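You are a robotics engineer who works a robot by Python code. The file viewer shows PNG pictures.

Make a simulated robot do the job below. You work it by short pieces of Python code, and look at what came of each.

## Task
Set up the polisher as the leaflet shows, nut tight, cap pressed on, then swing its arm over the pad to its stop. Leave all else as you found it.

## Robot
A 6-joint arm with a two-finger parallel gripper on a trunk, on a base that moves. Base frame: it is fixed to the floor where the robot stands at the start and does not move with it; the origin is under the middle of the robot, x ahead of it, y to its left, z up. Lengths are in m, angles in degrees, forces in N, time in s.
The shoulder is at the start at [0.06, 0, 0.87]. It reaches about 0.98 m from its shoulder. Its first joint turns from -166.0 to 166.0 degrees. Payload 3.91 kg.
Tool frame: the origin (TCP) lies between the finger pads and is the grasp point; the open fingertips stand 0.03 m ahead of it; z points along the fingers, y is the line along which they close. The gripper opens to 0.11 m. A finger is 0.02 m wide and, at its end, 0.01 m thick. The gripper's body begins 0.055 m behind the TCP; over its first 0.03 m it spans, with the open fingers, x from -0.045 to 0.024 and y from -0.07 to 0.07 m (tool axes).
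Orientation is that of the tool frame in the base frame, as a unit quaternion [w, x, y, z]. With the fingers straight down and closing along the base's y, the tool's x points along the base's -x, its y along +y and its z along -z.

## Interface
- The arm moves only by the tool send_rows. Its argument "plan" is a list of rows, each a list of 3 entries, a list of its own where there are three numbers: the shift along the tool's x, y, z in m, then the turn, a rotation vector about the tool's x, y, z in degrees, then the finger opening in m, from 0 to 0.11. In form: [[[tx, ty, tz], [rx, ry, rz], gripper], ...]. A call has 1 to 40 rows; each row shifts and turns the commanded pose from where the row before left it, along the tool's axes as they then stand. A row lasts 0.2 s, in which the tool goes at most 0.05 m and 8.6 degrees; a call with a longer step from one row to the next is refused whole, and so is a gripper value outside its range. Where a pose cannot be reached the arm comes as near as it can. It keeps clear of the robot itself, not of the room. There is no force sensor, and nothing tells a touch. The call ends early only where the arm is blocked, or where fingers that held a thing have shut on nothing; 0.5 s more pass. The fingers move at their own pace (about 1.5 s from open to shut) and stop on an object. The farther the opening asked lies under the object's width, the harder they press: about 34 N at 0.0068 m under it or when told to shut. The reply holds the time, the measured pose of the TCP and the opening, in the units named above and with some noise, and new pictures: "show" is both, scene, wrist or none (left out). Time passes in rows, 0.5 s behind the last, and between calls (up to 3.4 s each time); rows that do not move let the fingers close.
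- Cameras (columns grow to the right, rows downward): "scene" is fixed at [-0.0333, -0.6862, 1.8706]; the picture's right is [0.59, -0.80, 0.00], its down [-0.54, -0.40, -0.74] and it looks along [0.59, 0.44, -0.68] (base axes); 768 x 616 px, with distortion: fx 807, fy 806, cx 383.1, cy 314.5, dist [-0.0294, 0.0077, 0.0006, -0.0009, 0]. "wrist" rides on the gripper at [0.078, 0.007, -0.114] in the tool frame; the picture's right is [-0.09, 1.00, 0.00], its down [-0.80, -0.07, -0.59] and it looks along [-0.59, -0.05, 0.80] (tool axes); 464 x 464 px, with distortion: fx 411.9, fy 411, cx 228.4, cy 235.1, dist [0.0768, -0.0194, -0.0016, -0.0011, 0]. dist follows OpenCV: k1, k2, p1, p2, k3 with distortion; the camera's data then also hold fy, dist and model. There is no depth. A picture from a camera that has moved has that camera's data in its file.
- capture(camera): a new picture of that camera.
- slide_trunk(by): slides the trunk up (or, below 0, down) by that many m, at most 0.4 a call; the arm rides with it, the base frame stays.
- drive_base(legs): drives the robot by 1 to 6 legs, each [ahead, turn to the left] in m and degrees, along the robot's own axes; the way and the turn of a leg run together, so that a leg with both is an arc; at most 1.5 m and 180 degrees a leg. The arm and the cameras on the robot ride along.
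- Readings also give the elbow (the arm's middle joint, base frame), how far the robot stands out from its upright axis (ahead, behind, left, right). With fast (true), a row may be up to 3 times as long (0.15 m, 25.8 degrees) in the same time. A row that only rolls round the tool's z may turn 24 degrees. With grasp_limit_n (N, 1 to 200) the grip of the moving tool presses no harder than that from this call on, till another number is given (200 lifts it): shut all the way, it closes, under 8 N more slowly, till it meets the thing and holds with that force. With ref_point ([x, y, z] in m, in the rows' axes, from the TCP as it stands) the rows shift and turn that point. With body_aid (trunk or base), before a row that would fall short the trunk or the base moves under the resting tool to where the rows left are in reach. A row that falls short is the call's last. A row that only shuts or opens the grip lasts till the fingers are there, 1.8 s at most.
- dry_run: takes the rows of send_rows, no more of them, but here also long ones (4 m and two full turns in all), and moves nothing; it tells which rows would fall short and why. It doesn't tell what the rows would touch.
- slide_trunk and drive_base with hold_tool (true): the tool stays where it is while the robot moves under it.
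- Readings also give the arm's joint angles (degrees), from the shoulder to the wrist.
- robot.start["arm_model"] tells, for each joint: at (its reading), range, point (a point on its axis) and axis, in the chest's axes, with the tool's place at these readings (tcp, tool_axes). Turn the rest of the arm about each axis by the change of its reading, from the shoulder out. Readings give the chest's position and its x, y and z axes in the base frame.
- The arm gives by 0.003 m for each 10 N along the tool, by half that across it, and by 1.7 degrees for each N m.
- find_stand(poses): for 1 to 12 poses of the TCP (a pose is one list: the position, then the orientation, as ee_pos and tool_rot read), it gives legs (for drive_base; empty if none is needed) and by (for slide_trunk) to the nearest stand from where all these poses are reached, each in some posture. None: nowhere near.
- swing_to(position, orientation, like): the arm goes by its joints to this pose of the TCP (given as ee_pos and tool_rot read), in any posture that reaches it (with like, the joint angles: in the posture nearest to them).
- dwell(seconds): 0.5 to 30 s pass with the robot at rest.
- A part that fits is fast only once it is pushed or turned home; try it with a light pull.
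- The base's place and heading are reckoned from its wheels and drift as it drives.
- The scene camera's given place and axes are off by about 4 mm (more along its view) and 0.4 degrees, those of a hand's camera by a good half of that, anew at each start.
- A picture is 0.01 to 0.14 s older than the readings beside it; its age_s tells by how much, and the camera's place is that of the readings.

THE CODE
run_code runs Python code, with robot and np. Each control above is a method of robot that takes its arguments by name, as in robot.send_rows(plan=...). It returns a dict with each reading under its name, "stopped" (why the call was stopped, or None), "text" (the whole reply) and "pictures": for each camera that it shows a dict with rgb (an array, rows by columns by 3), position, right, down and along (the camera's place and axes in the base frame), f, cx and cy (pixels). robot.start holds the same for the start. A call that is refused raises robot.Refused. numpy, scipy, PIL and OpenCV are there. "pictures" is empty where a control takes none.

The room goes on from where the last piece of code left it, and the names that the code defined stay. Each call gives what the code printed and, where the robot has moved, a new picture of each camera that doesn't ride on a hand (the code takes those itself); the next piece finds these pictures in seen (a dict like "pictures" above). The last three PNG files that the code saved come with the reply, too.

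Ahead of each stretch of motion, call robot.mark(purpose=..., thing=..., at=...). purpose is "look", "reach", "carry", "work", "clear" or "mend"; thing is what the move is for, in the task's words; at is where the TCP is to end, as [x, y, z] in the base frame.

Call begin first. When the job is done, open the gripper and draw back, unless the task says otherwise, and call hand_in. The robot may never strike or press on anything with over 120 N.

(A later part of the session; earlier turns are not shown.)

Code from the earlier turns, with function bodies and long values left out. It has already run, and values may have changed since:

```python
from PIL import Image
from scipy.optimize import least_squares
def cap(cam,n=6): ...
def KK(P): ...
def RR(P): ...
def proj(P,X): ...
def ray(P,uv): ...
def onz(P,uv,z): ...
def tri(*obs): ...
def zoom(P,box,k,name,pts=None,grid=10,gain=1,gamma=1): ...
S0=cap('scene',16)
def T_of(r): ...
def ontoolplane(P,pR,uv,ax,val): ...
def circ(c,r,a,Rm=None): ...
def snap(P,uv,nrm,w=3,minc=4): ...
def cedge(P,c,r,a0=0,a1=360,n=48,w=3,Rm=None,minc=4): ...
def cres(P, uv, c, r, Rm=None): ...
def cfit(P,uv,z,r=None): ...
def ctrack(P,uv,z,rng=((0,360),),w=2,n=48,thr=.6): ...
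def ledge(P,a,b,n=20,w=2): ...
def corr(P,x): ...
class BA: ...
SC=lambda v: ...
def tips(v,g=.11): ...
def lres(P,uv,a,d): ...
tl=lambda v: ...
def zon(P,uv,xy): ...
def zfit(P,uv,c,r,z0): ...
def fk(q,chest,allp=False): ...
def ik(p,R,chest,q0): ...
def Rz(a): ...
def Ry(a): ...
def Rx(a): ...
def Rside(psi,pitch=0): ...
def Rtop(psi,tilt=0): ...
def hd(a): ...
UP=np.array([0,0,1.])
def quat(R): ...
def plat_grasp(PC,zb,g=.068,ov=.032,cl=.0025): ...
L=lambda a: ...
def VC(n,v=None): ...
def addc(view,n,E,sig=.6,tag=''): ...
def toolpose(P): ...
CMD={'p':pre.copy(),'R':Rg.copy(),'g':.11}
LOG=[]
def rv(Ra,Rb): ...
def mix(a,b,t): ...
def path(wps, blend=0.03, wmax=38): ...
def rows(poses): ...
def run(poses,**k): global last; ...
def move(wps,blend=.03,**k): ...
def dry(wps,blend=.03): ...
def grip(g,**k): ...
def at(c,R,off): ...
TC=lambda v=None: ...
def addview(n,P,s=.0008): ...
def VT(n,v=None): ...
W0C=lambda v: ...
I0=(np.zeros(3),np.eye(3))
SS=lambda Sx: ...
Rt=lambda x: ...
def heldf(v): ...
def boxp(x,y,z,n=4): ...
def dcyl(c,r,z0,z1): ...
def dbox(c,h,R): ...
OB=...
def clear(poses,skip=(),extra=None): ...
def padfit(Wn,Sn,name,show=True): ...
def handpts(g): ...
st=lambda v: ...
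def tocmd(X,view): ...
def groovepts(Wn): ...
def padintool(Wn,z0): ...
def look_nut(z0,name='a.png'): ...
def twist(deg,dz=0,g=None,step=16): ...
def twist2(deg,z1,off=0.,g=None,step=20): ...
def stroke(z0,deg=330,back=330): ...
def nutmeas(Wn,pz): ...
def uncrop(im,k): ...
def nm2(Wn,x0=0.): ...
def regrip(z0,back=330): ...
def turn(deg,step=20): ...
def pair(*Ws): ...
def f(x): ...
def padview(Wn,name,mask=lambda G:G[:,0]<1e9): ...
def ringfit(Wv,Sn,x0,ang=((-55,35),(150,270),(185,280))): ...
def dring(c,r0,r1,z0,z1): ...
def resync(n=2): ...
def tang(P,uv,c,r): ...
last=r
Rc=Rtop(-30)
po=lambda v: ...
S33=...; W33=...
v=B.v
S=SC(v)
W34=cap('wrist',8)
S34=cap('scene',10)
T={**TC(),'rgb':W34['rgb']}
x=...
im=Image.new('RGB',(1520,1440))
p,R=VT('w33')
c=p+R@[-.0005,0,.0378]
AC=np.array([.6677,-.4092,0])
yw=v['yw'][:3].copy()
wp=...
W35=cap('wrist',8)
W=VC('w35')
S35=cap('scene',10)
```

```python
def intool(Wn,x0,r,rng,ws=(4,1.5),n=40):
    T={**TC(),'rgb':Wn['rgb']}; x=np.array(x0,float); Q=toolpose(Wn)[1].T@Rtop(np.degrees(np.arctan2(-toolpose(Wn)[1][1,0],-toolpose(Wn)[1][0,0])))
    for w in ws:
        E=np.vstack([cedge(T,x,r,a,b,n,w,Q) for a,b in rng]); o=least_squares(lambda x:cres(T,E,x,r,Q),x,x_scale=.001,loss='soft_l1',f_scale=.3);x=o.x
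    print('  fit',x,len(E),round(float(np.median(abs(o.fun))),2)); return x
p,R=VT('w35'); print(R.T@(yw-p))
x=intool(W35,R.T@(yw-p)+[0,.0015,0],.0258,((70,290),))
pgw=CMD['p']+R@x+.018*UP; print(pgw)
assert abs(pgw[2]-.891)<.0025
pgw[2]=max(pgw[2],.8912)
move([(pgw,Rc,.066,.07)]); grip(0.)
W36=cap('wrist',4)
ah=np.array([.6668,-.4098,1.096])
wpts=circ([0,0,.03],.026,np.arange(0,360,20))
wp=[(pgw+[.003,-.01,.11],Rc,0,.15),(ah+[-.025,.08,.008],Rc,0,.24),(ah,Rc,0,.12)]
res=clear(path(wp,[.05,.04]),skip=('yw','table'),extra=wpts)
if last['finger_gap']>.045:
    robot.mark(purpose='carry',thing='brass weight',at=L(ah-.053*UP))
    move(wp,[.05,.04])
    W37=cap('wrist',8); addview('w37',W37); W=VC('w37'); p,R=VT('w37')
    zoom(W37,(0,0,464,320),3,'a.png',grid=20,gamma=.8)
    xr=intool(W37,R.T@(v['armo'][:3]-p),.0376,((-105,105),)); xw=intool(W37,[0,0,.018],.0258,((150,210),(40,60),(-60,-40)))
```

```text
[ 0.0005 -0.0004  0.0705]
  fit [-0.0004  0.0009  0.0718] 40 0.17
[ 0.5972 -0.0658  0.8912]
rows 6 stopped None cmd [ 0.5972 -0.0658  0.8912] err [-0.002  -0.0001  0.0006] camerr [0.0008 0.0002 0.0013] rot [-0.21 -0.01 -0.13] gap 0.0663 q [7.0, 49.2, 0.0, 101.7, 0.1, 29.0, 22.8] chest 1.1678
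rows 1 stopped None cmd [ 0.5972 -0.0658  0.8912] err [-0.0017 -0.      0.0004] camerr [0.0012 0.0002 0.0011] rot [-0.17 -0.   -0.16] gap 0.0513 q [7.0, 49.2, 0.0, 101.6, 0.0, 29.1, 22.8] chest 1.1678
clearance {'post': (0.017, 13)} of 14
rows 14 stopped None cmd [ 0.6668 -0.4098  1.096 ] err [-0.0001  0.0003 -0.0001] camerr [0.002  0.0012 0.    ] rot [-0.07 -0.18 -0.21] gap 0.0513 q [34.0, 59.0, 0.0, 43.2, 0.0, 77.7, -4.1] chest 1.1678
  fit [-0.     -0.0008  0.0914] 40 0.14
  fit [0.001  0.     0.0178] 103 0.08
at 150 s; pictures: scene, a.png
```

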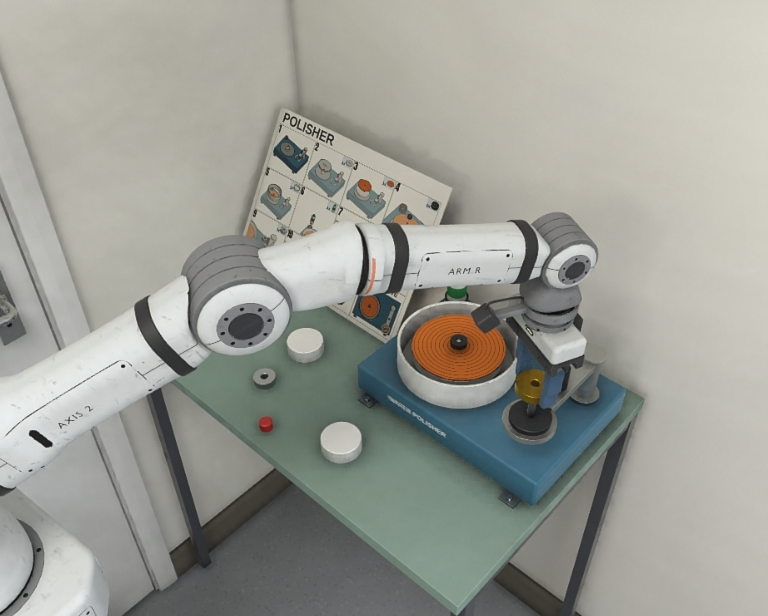

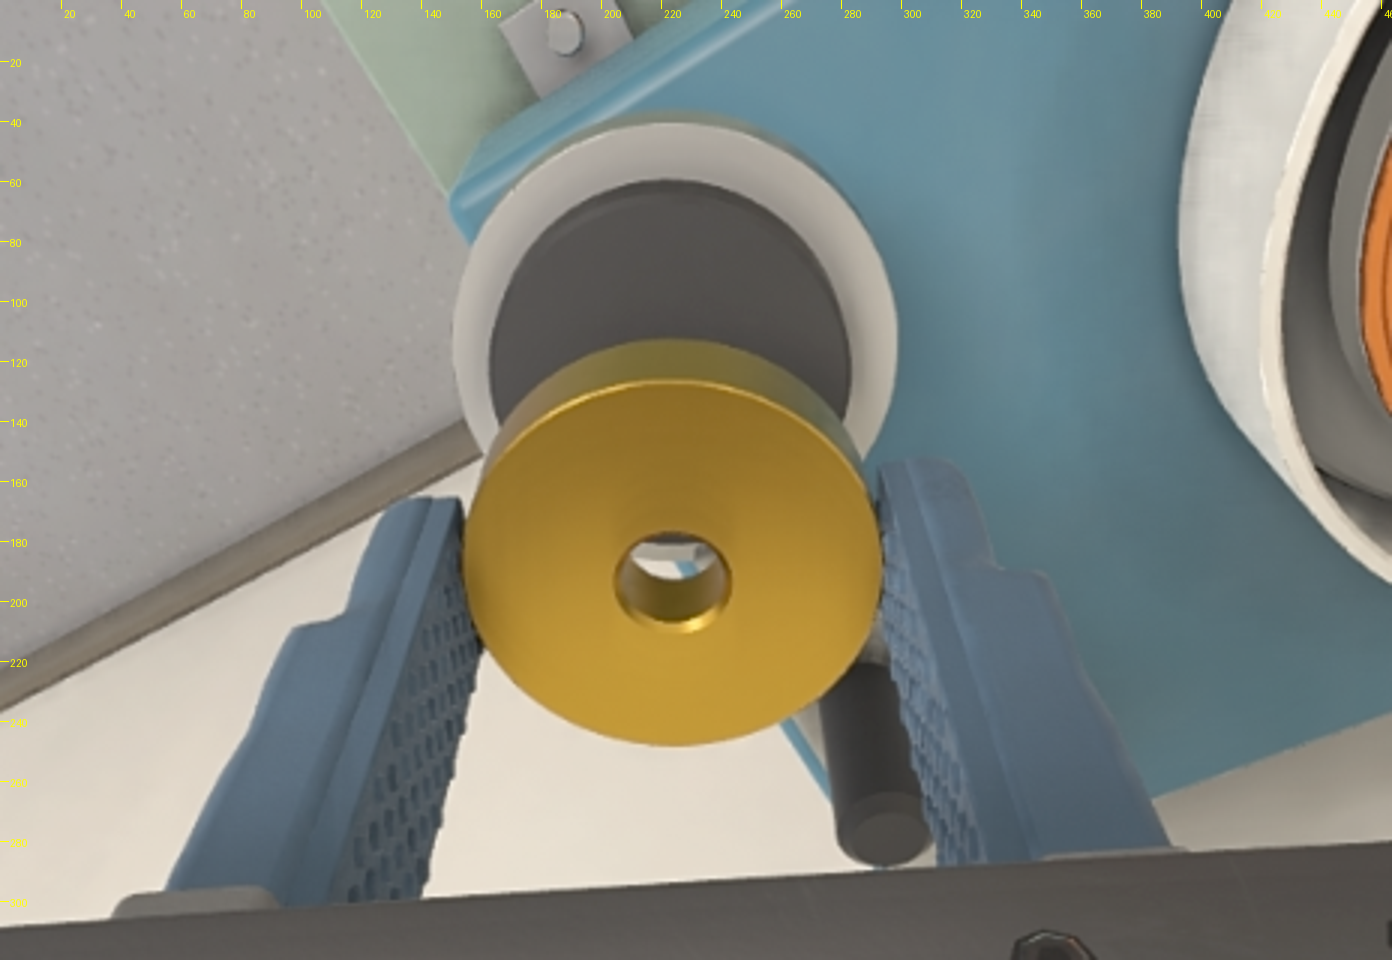

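```python
pa_=CMD['p']+R@[-.0004,-.0015,0]; pa_[2]=CMD['p'][2]
move([(pa_-.009*UP,Rc,0,.03),(pa_-.023*UP,Rc,0,.02)],.003)
if (LOG[-1][2]-LOG[-1][0])[2]<.0025:
    move([(pa_-.0538*UP,Rc,0,.035)])
W38=cap('wrist',8); addview('w38',W38); p,R=VT('w38')
zoom(W38,(0,0,464,320),3,'a.png',grid=20,gamma=.8)
xr=intool(W38,R.T@(v['armo'][:3]-p),.0376,((-85,85),)); xw=intool(W38,[0,0,.018],.0258,((150,210),(40,60),(-60,-40)))
```

```text
rows 7 stopped None cmd [ 0.6664 -0.4113  1.073 ] err [ 0.0015 -0.0001  0.0003] camerr [ 0.0013 -0.0002 -0.0013] rot [-0.12 -0.15 -0.15] gap 0.0513 q [34.2, 60.1, 0.0, 44.6, 0.1, 75.2, -4.3] chest 1.1678
rows 6 stopped None cmd [ 0.6664 -0.4113  1.0422] err [ 0.0021 -0.0004  0.0016] camerr [0.003  0.0011 0.0026] rot [-0.08 -0.13 -0.23] gap 0.0513 q [34.1, 61.4, 0.0, 46.4, 0.0, 72.1, -4.3] chest 1.1679
  fit [0.0016 0.0004 0.0444] 23 0.44
  fit [ 0.001  -0.      0.0178] 115 0.12
at 153 s; pictures: scene, a.png
```

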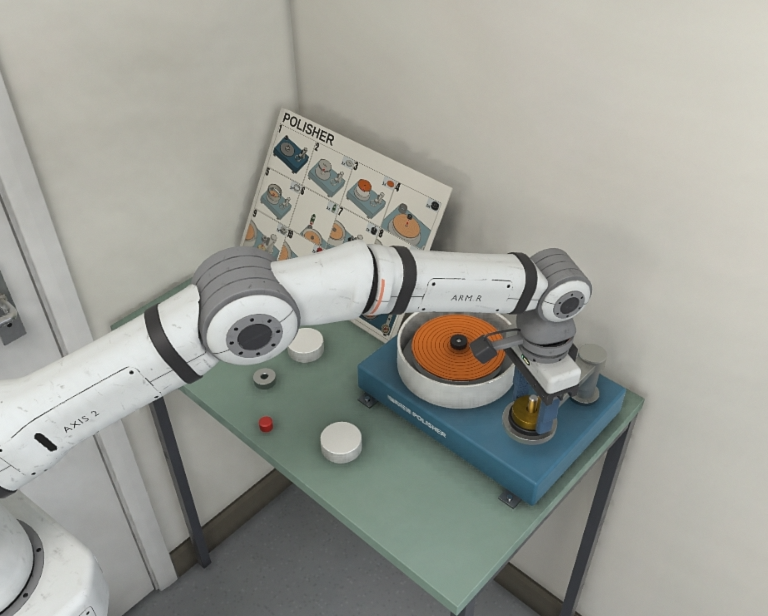

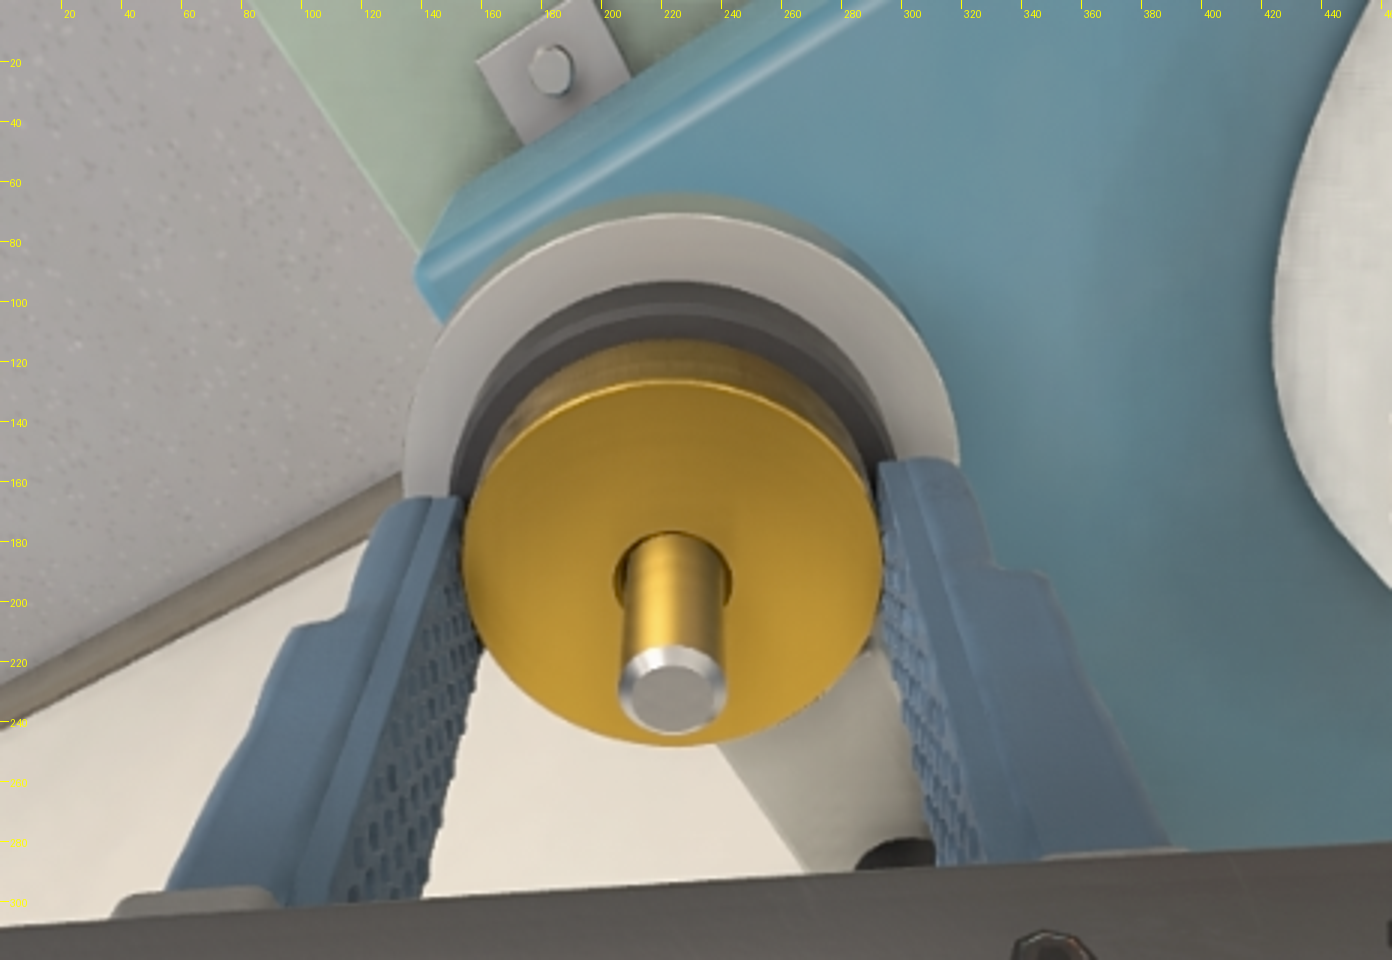

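```python
print('post top',ontoolplane(TC(),I0,[(223.8,232.7)],0,.001))
robot.mark(purpose='clear',thing='brass weight',at=L(CMD['p']+.05*UP))
grip(.064)
gw=v['gw'][:3].copy(); del OB['yw']; OB['head']=dcyl(AC,.028,.98,1.025)
robot.mark(purpose='reach',thing='steel weight',at=L(np.r_[gw[:2],.891]))
wp=[(CMD['p']+.062*UP,Rc,.064,.1),(np.array([.595,-.07,1.04]),Rc,.054,.24),(np.r_[gw[:2]+[-.0003,-.0005],.945],Rc,.054,.15)]
res=clear(path(wp,[.02,.06])); move(wp,[.02,.06])
W39=cap('wrist',8); addview('w39',W39); W=VC('w39'); S39=cap('scene',10); p,R=VT('w39')
x=intool(W39,R.T@(gw-p),.0189,((70,290),),ws=(5,1.5))
zoom(W39,(0,0,464,320),3,'a.png',grid=20,gamma=.8,pts=proj(W,circ(p+R@x,.0189,np.arange(0,360,10)))); zoom(S39,(470,310,630,460),7,'b.png',pts=proj(S,circ(AC+1.025*UP,.026,np.arange(0,360,20))))
```

```text
post top [[ 0.001   0.0004 -0.0068]]
rows 1 stopped None cmd [ 0.6664 -0.4113  1.0422] err [ 0.0019  0.0012 -0.0011] camerr [0.0026 0.0009 0.0002] rot [-0.06 -0.2  -0.34] gap 0.0644 q [34.1, 61.6, 0.0, 46.4, 0.0, 71.9, -4.2] chest 1.1678
clearance {'arm': (0.0143, 0), 'armring': (0.0182, 0), 'head': (0.0015, 0), 'post': (0.0206, 3)} of 16
rows 16 stopped None cmd [0.5901 0.0405 0.945 ] err [ 0.0002  0.0008 -0.001 ] camerr [ 0.0004  0.002  -0.    ] rot [ 0.04 -0.26 -0.07] gap 0.0548 q [-4.5, 42.3, 0.0, 104.5, -0.2, 33.1, 34.6] chest 1.1678
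  fit [-0.0004 -0.0005  0.0727] 40 0.1
at 158 s; pictures: scene, a.png, b.png
```

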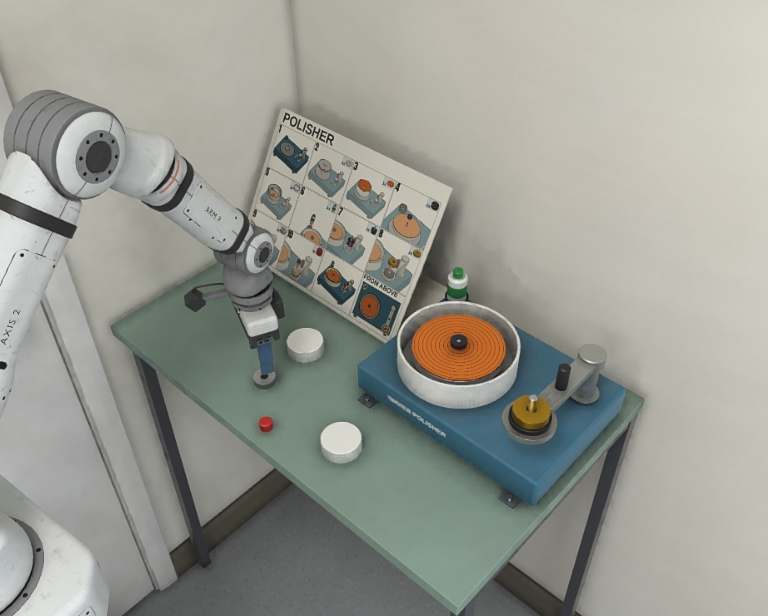

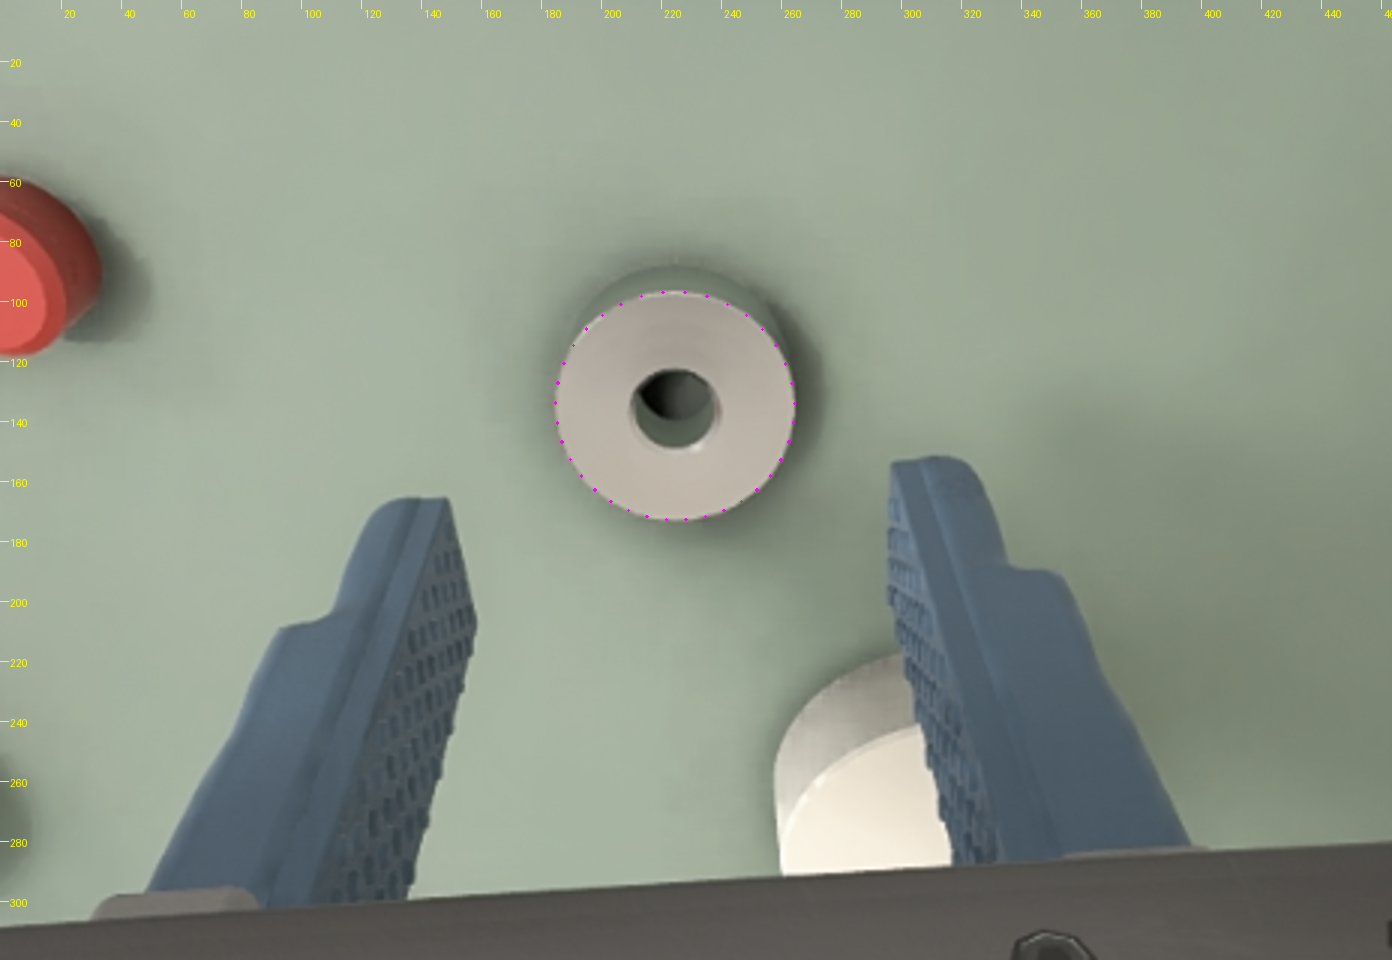

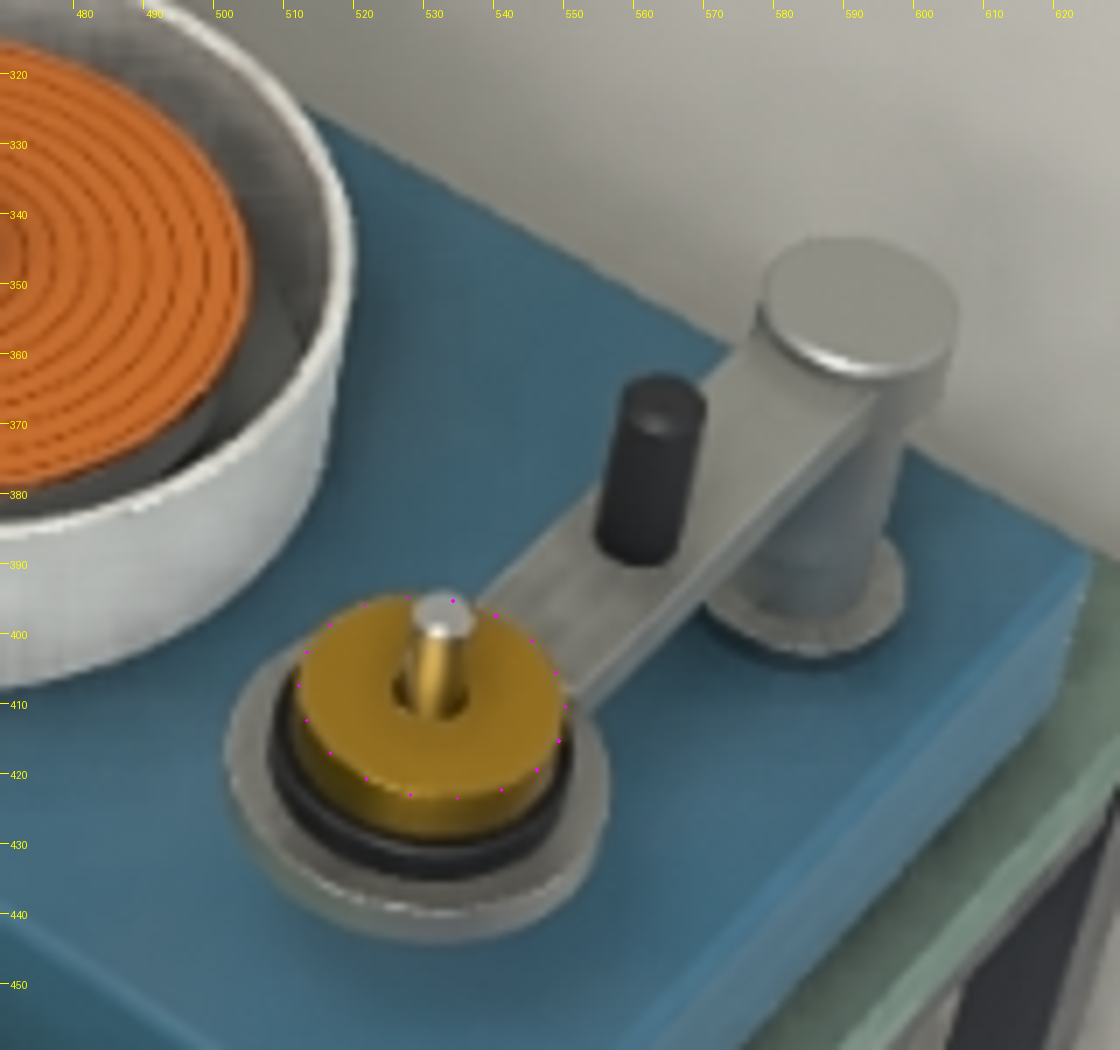

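```python
pgw=CMD['p']+R@x+.018*UP; pgw[2]=max(pgw[2],.8912); print(pgw)
move([(pgw,Rc,.054,.07)]); grip(0.)
ah=np.array([.6664,-.4102,1.096])
wp=[(pgw+[.003,-.012,.11],Rc,0,.15),(ah+[-.02,.08,.008],Rc,0,.24),(ah,Rc,0,.12)]
res=clear(path(wp,[.05,.04]),skip=('gw','table'),extra=wpts)
if last['finger_gap']>.03:
    robot.mark(purpose='carry',thing='steel weight',at=L(ah-.041*UP))
    move(wp,[.05,.04])
    W40=cap('wrist',8); addview('w40',W40); W=VC('w40'); p,R=VT('w40')
    zoom(W40,(0,0,464,320),3,'a.png',grid=20,gamma=.8)
    xr=intool(W40,R.T@(v['armo'][:3]-p),.0376,((-105,105),)); xb=intool(W40,xr-[0,0,.0205],.0258,((-100,100),),ws=(3,1.5)); xw=intool(W40,[0,0,.018],.0189,((135,225),(-55,55)))
```

```text
[0.5904 0.0396 0.8912]
rows 6 stopped None cmd [0.5904 0.0396 0.8912] err [ 0.0012  0.0003 -0.0009] camerr [ 0.0023  0.0005 -0.0018] rot [-0.12 -0.07 -0.11] gap 0.0548 q [-4.3, 48.7, 0.0, 103.3, -0.1, 27.9, 34.2] chest 1.1678
rows 1 stopped None cmd [0.5904 0.0396 0.8912] err [ 0.0001  0.0001 -0.0004] camerr [ 0.0026 -0.0007 -0.0012] rot [-0.11 -0.14 -0.13] gap 0.0357 q [-4.2, 48.6, 0.0, 103.5, -0.1, 27.9, 34.1] chest 1.1678
clearance {'post': (0.017, 15)} of 16
rows 16 stopped None cmd [ 0.6664 -0.4102  1.096 ] err [ 0.0034  0.0007 -0.0005] camerr [ 0.0032  0.0003 -0.0008] rot [-0.1  -0.21 -0.16] gap 0.0358 q [34.0, 59.5, 0.0, 42.4, 0.0, 78.1, -4.2] chest 1.1678
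  fit [ 0.0012 -0.0005  0.0904] 40 0.15
  fit [ 0.0017 -0.0013  0.0681] 39 0.09
  fit [0.0008 0.0002 0.0191] 76 0.27
at 164 s; pictures: scene, a.png
```

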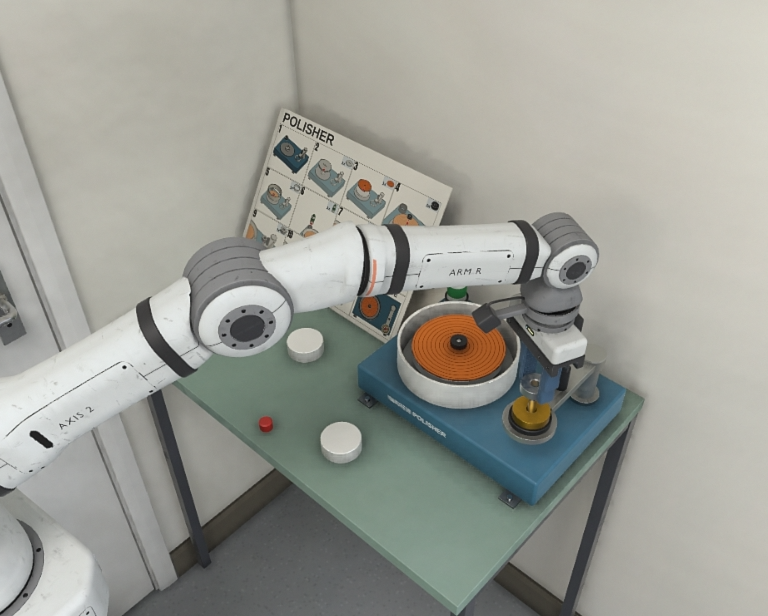

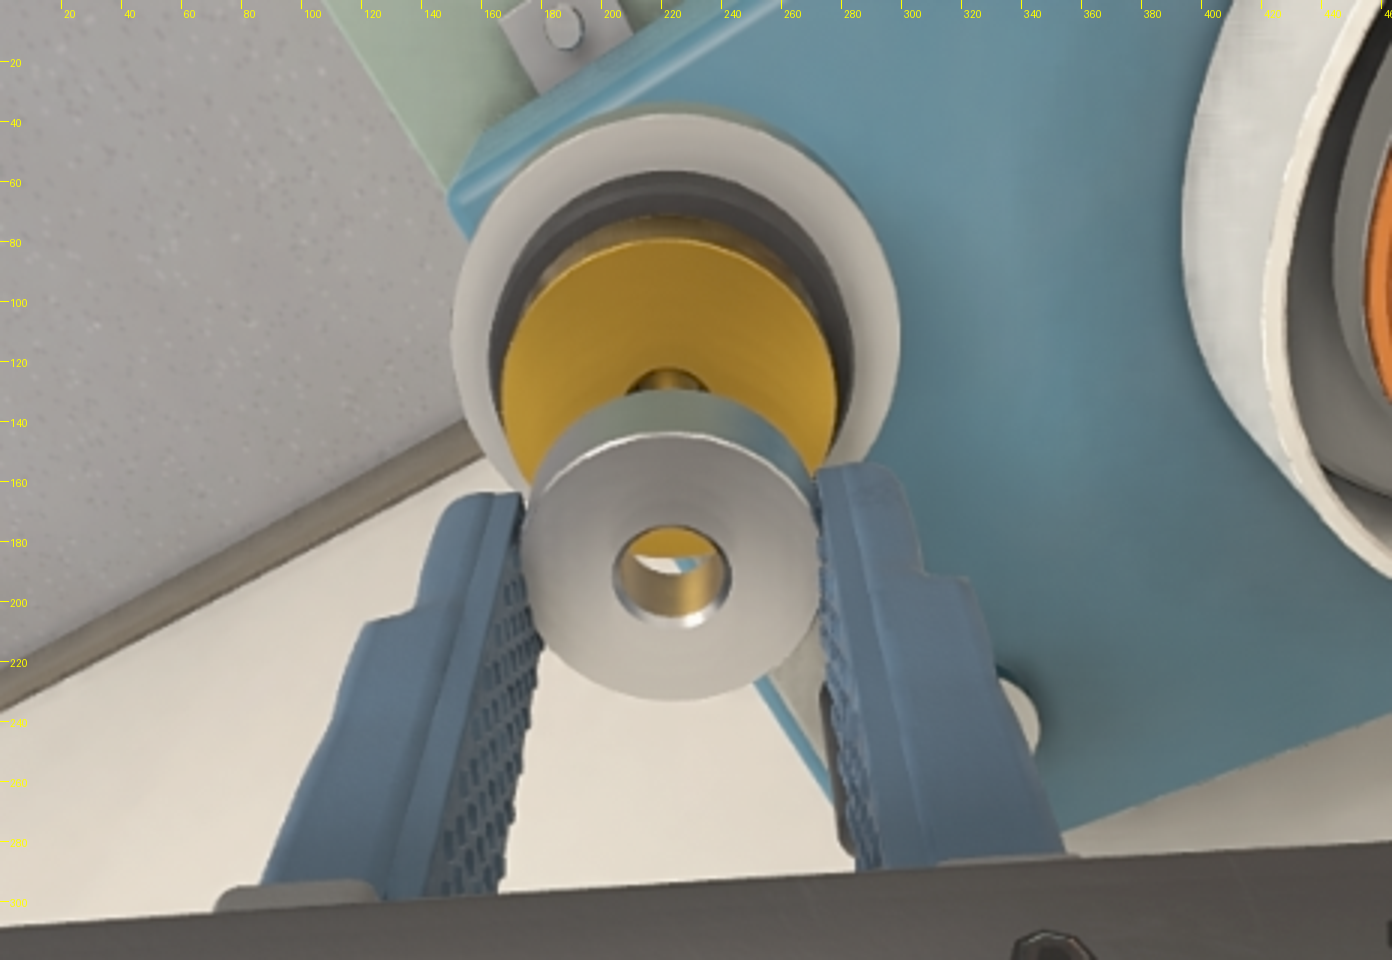

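```python
pa_=CMD['p']+R@[.0002,-.0012,0]; pa_[2]=CMD['p'][2]
move([(pa_-.009*UP,Rc,0,.03),(pa_-.023*UP,Rc,0,.02)],.003)
if (LOG[-1][2]-LOG[-1][0])[2]<.0025:
    move([(pa_-.0412*UP,Rc,0,.03)])
W41=cap('wrist',8); addview('w41',W41); p,R=VT('w41')
zoom(W41,(100,40,350,290),5,'a.png',grid=10,gamma=.8)
```

```text
rows 7 stopped None cmd [ 0.6656 -0.4111  1.073 ] err [0.0022 0.0009 0.0014] camerr [0.0042 0.     0.0004] rot [-0.17 -0.24 -0.1 ] gap 0.0358 q [34.1, 59.9, 0.0, 44.8, 0.1, 75.0, -4.3] chest 1.1678
rows 5 stopped None cmd [ 0.6656 -0.4111  1.0548] err [0.0026 0.0002 0.0017] camerr [0.004  0.0009 0.0023] rot [-0.09 -0.24 -0.16] gap 0.0358 q [34.1, 60.8, 0.0, 45.8, 0.1, 73.2, -4.3] chest 1.1679
at 167 s; pictures: scene, a.png
```

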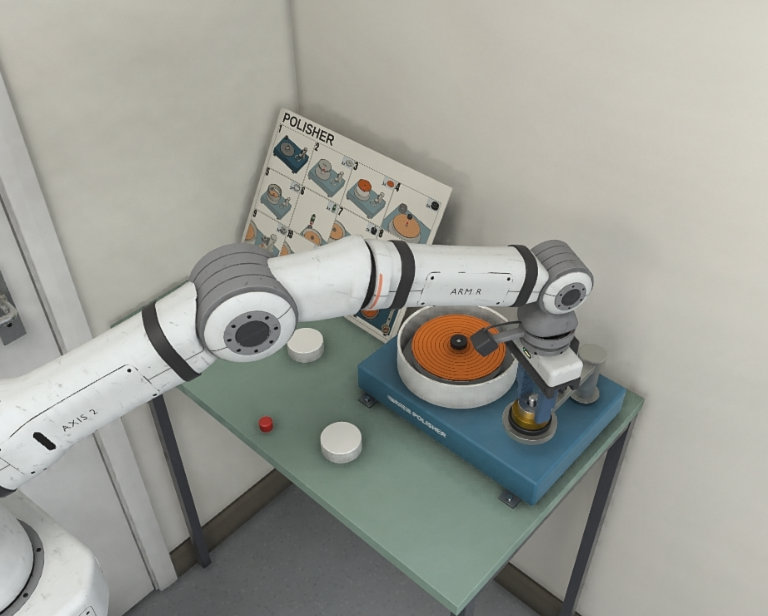

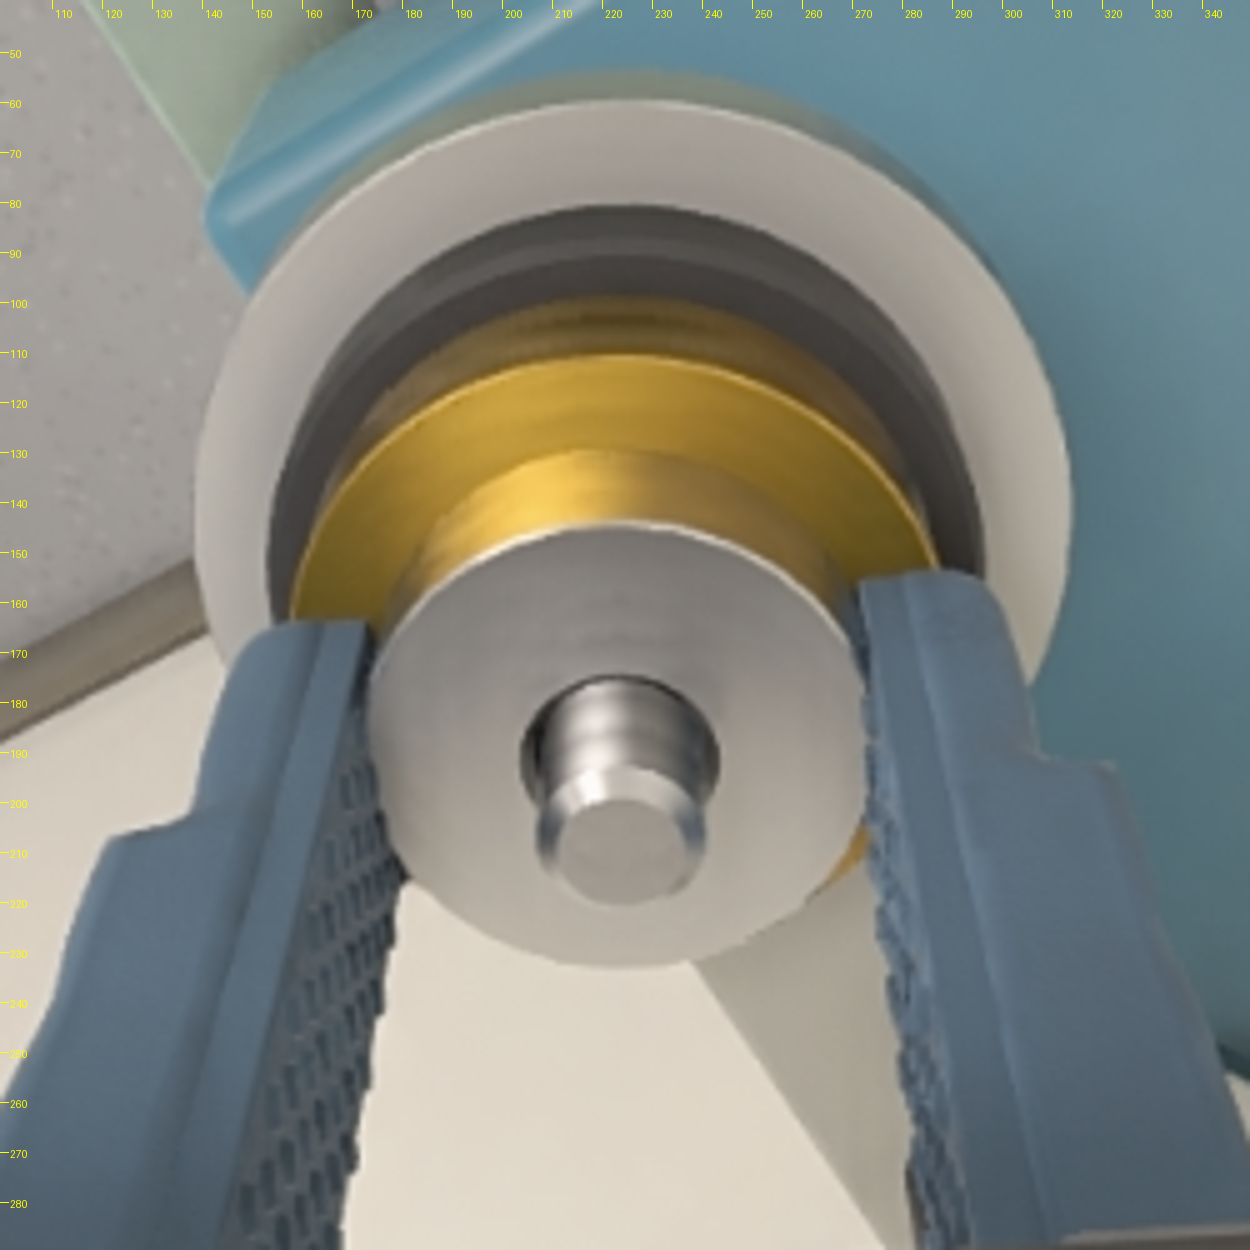

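```python
print('post top',ontoolplane(TC(),I0,[(223.8,210)],0,.0012))
robot.mark(purpose='clear',thing='steel weight',at=L(CMD['p']+.05*UP))
grip(.05)
cp=v['cap'][:3].copy(); del OB['gw']; OB['head2']=dcyl(AC,.019,.98,1.038)
robot.mark(purpose='reach',thing='cap',at=L(np.r_[cp[:2],.893]))
wp=[(CMD['p']+.05*UP,Rc,.05,.1),(np.array([.54,-.12,1.04]),Rc,.04,.24),(np.r_[cp[:2]+[-.0015,-.0005],.945],Rc,.04,.15)]
res=clear(path(wp,[.02,.06])); move(wp,[.02,.06])
W42=cap('wrist',8); addview('w42',W42); W=VC('w42'); S42=cap('scene',10); p,R=VT('w42')
zoom(W42,(140,70,310,220),7,'a.png',grid=10,gamma=.8,pts=np.vstack([proj(W,circ(np.r_[cp[:2],z],.0105,np.arange(0,360,15))) for z in (.861,cp[2])])); zoom(S42,(470,310,630,460),7,'b.png',pts=proj(S,circ(AC+1.038*UP,.019,np.arange(0,360,20))))
print(R.T@(cp-p))
```

```text
post top [[0.0012 0.0002 0.0063]]
rows 1 stopped None cmd [ 0.6656 -0.4111  1.0548] err [0.0012 0.0009 0.0009] camerr [0.003  0.001  0.0007] rot [-0.09 -0.44 -0.15] gap 0.0494 q [34.1, 60.6, 0.0, 46.3, 0.0, 72.9, -4.3] chest 1.1678
clearance {'arm': (0.0263, 0), 'head': (0.0103, 0), 'post': (0.0163, 0), 'head2': (0.0033, 0)} of 15
rows 15 stopped None cmd [ 0.5158 -0.0305  0.945 ] err [ 0.0008 -0.0001 -0.0001] camerr [ 0.0017 -0.0006  0.0005] rot [ 0.03 -0.25 -0.15] gap 0.0394 q [3.8, 36.1, 0.0, 118.9, -0.4, 24.8, 26.4] chest 1.1678
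[0.0011 0.0009 0.069 ]
at 171 s; pictures: scene, a.png, b.png
```

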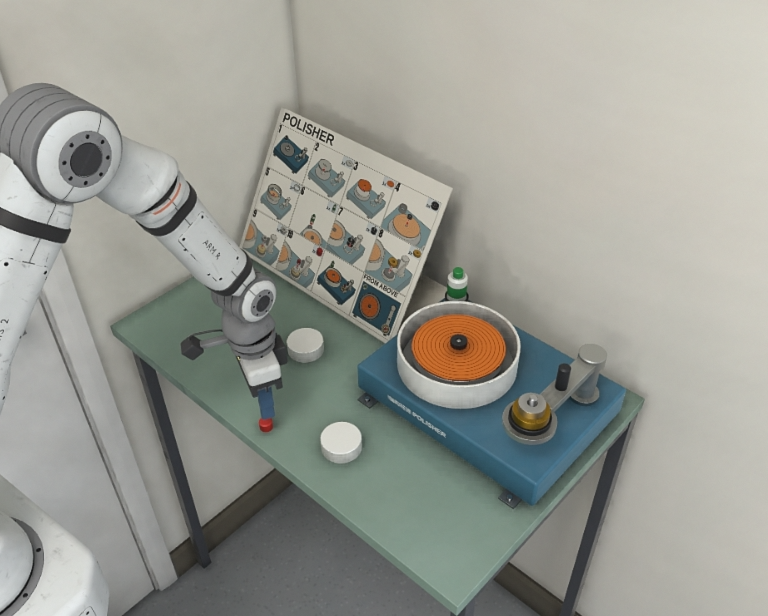

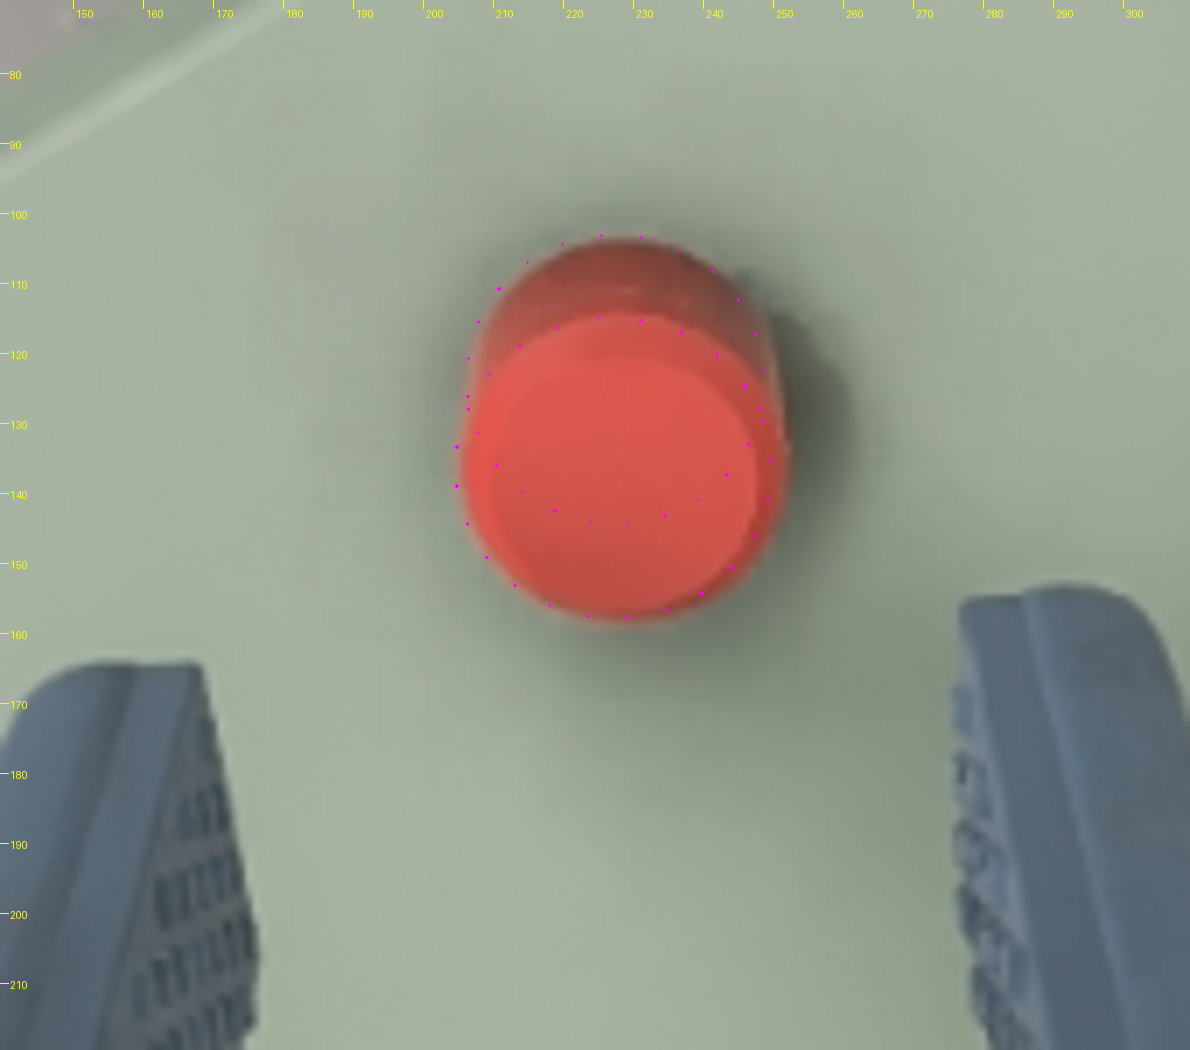

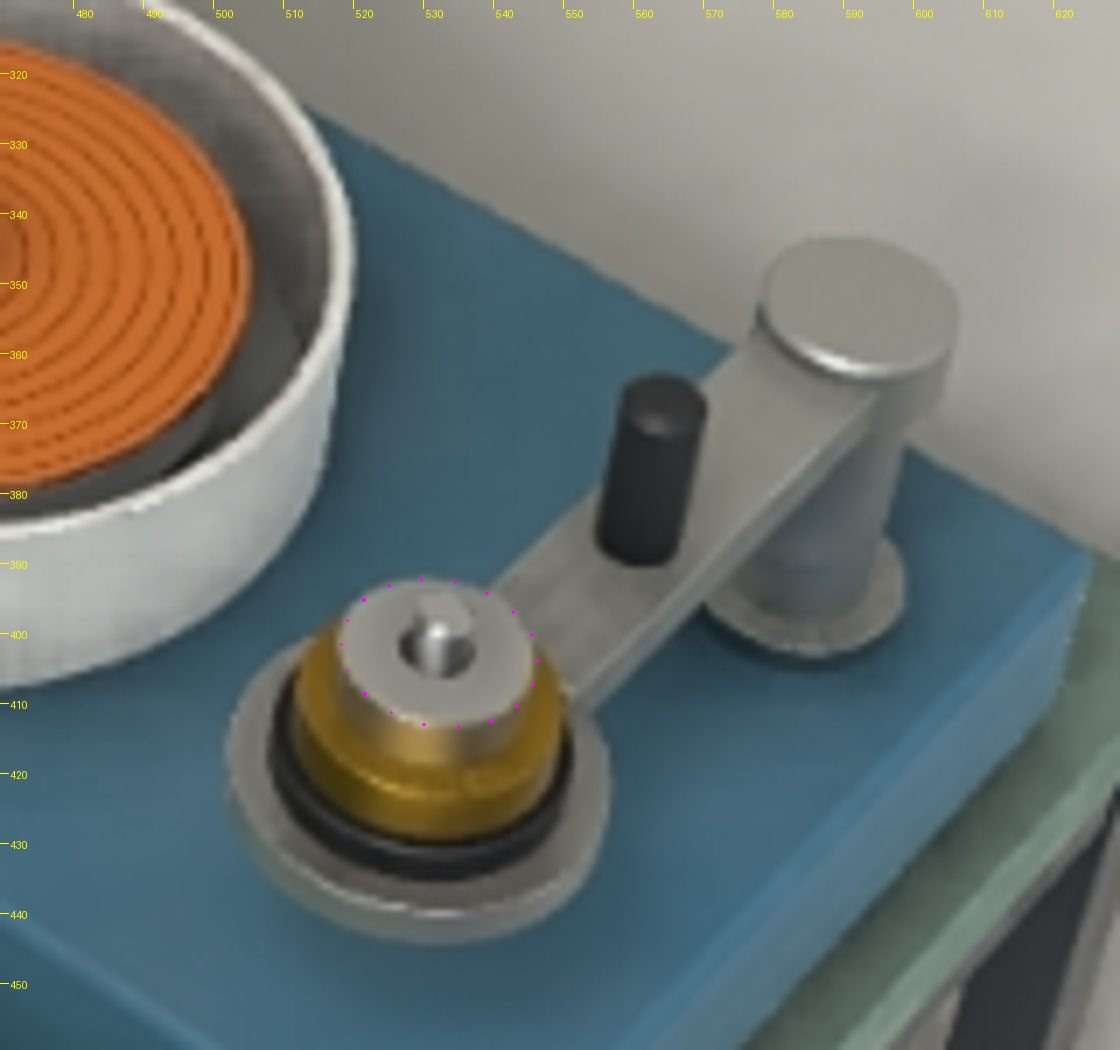

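```python
pgk=CMD['p']+R@[.0008,.0016,.069]; pgk[2]=.8925; print(pgk)
move([(pgk,Rc,.04,.07)]); grip(0.)
W43=cap('wrist',6); addview('w43',W43)
ah=np.array([.6658,-.4100,1.114])
wp=[(pgk+[.008,-.012,.12],Rc,0,.15),(ah+[-.03,.075,.004],Rc,0,.24),(ah,Rc,0,.12)]
res=clear(path(wp,[.05,.04]),skip=('cap','table'),extra=wpts)
if last['finger_gap']>.015:
    robot.mark(purpose='carry',thing='cap',at=L(ah-.044*UP))
    move(wp,[.05,.04])
    W44=cap('wrist',8); addview('w44',W44); W=VC('w44'); p,R=VT('w44')
    zoom(W44,(110,10,340,240),6,'a.png',grid=10,gamma=.8)
    xr=intool(W44,R.T@(v['armo'][:3]-p),.0376,((-105,105),),ws=(6,3,1.5)); xb=intool(W44,xr-[0,0,.0215],.0258,((-100,100),),ws=(3,1.5)); xs=intool(W44,xb-[0,0,.012],.0189,((-110,110),),ws=(3,1.5))
```

```text
[ 0.5162 -0.0289  0.8925]
rows 5 stopped None cmd [ 0.5162 -0.0289  0.8925] err [ 0.002   0.     -0.0007] camerr [ 0.002   0.0007 -0.0003] rot [ 0.03 -0.24 -0.15] gap 0.0394 q [3.6, 43.1, 0.0, 117.9, -0.2, 18.9, 26.5] chest 1.1678
rows 1 stopped None cmd [ 0.5162 -0.0289  0.8925] err [ 0.0021  0.     -0.0009] camerr [ 0.0022  0.0007 -0.0005] rot [ 0.03 -0.24 -0.15] gap 0.0209 q [3.6, 43.2, 0.0, 117.9, -0.2, 18.9, 26.5] chest 1.1678
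clearance {} of 15
rows 15 stopped None cmd [ 0.6658 -0.41    1.114 ] err [ 0.0013 -0.0006 -0.0018] camerr [ 0.0014  0.0004 -0.0007] rot [ 0.04 -0.18 -0.27] gap 0.0208 q [34.1, 58.5, 0.0, 41.4, 0.0, 80.0, -4.2] chest 1.1679
  fit [0.     0.0006 0.1085] 40 0.11
  fit [ 0.0007 -0.0002  0.0862] 38 0.08
  fit [0.0004 0.0001 0.0744] 40 0.29
at 176 s; pictures: scene, a.png
```

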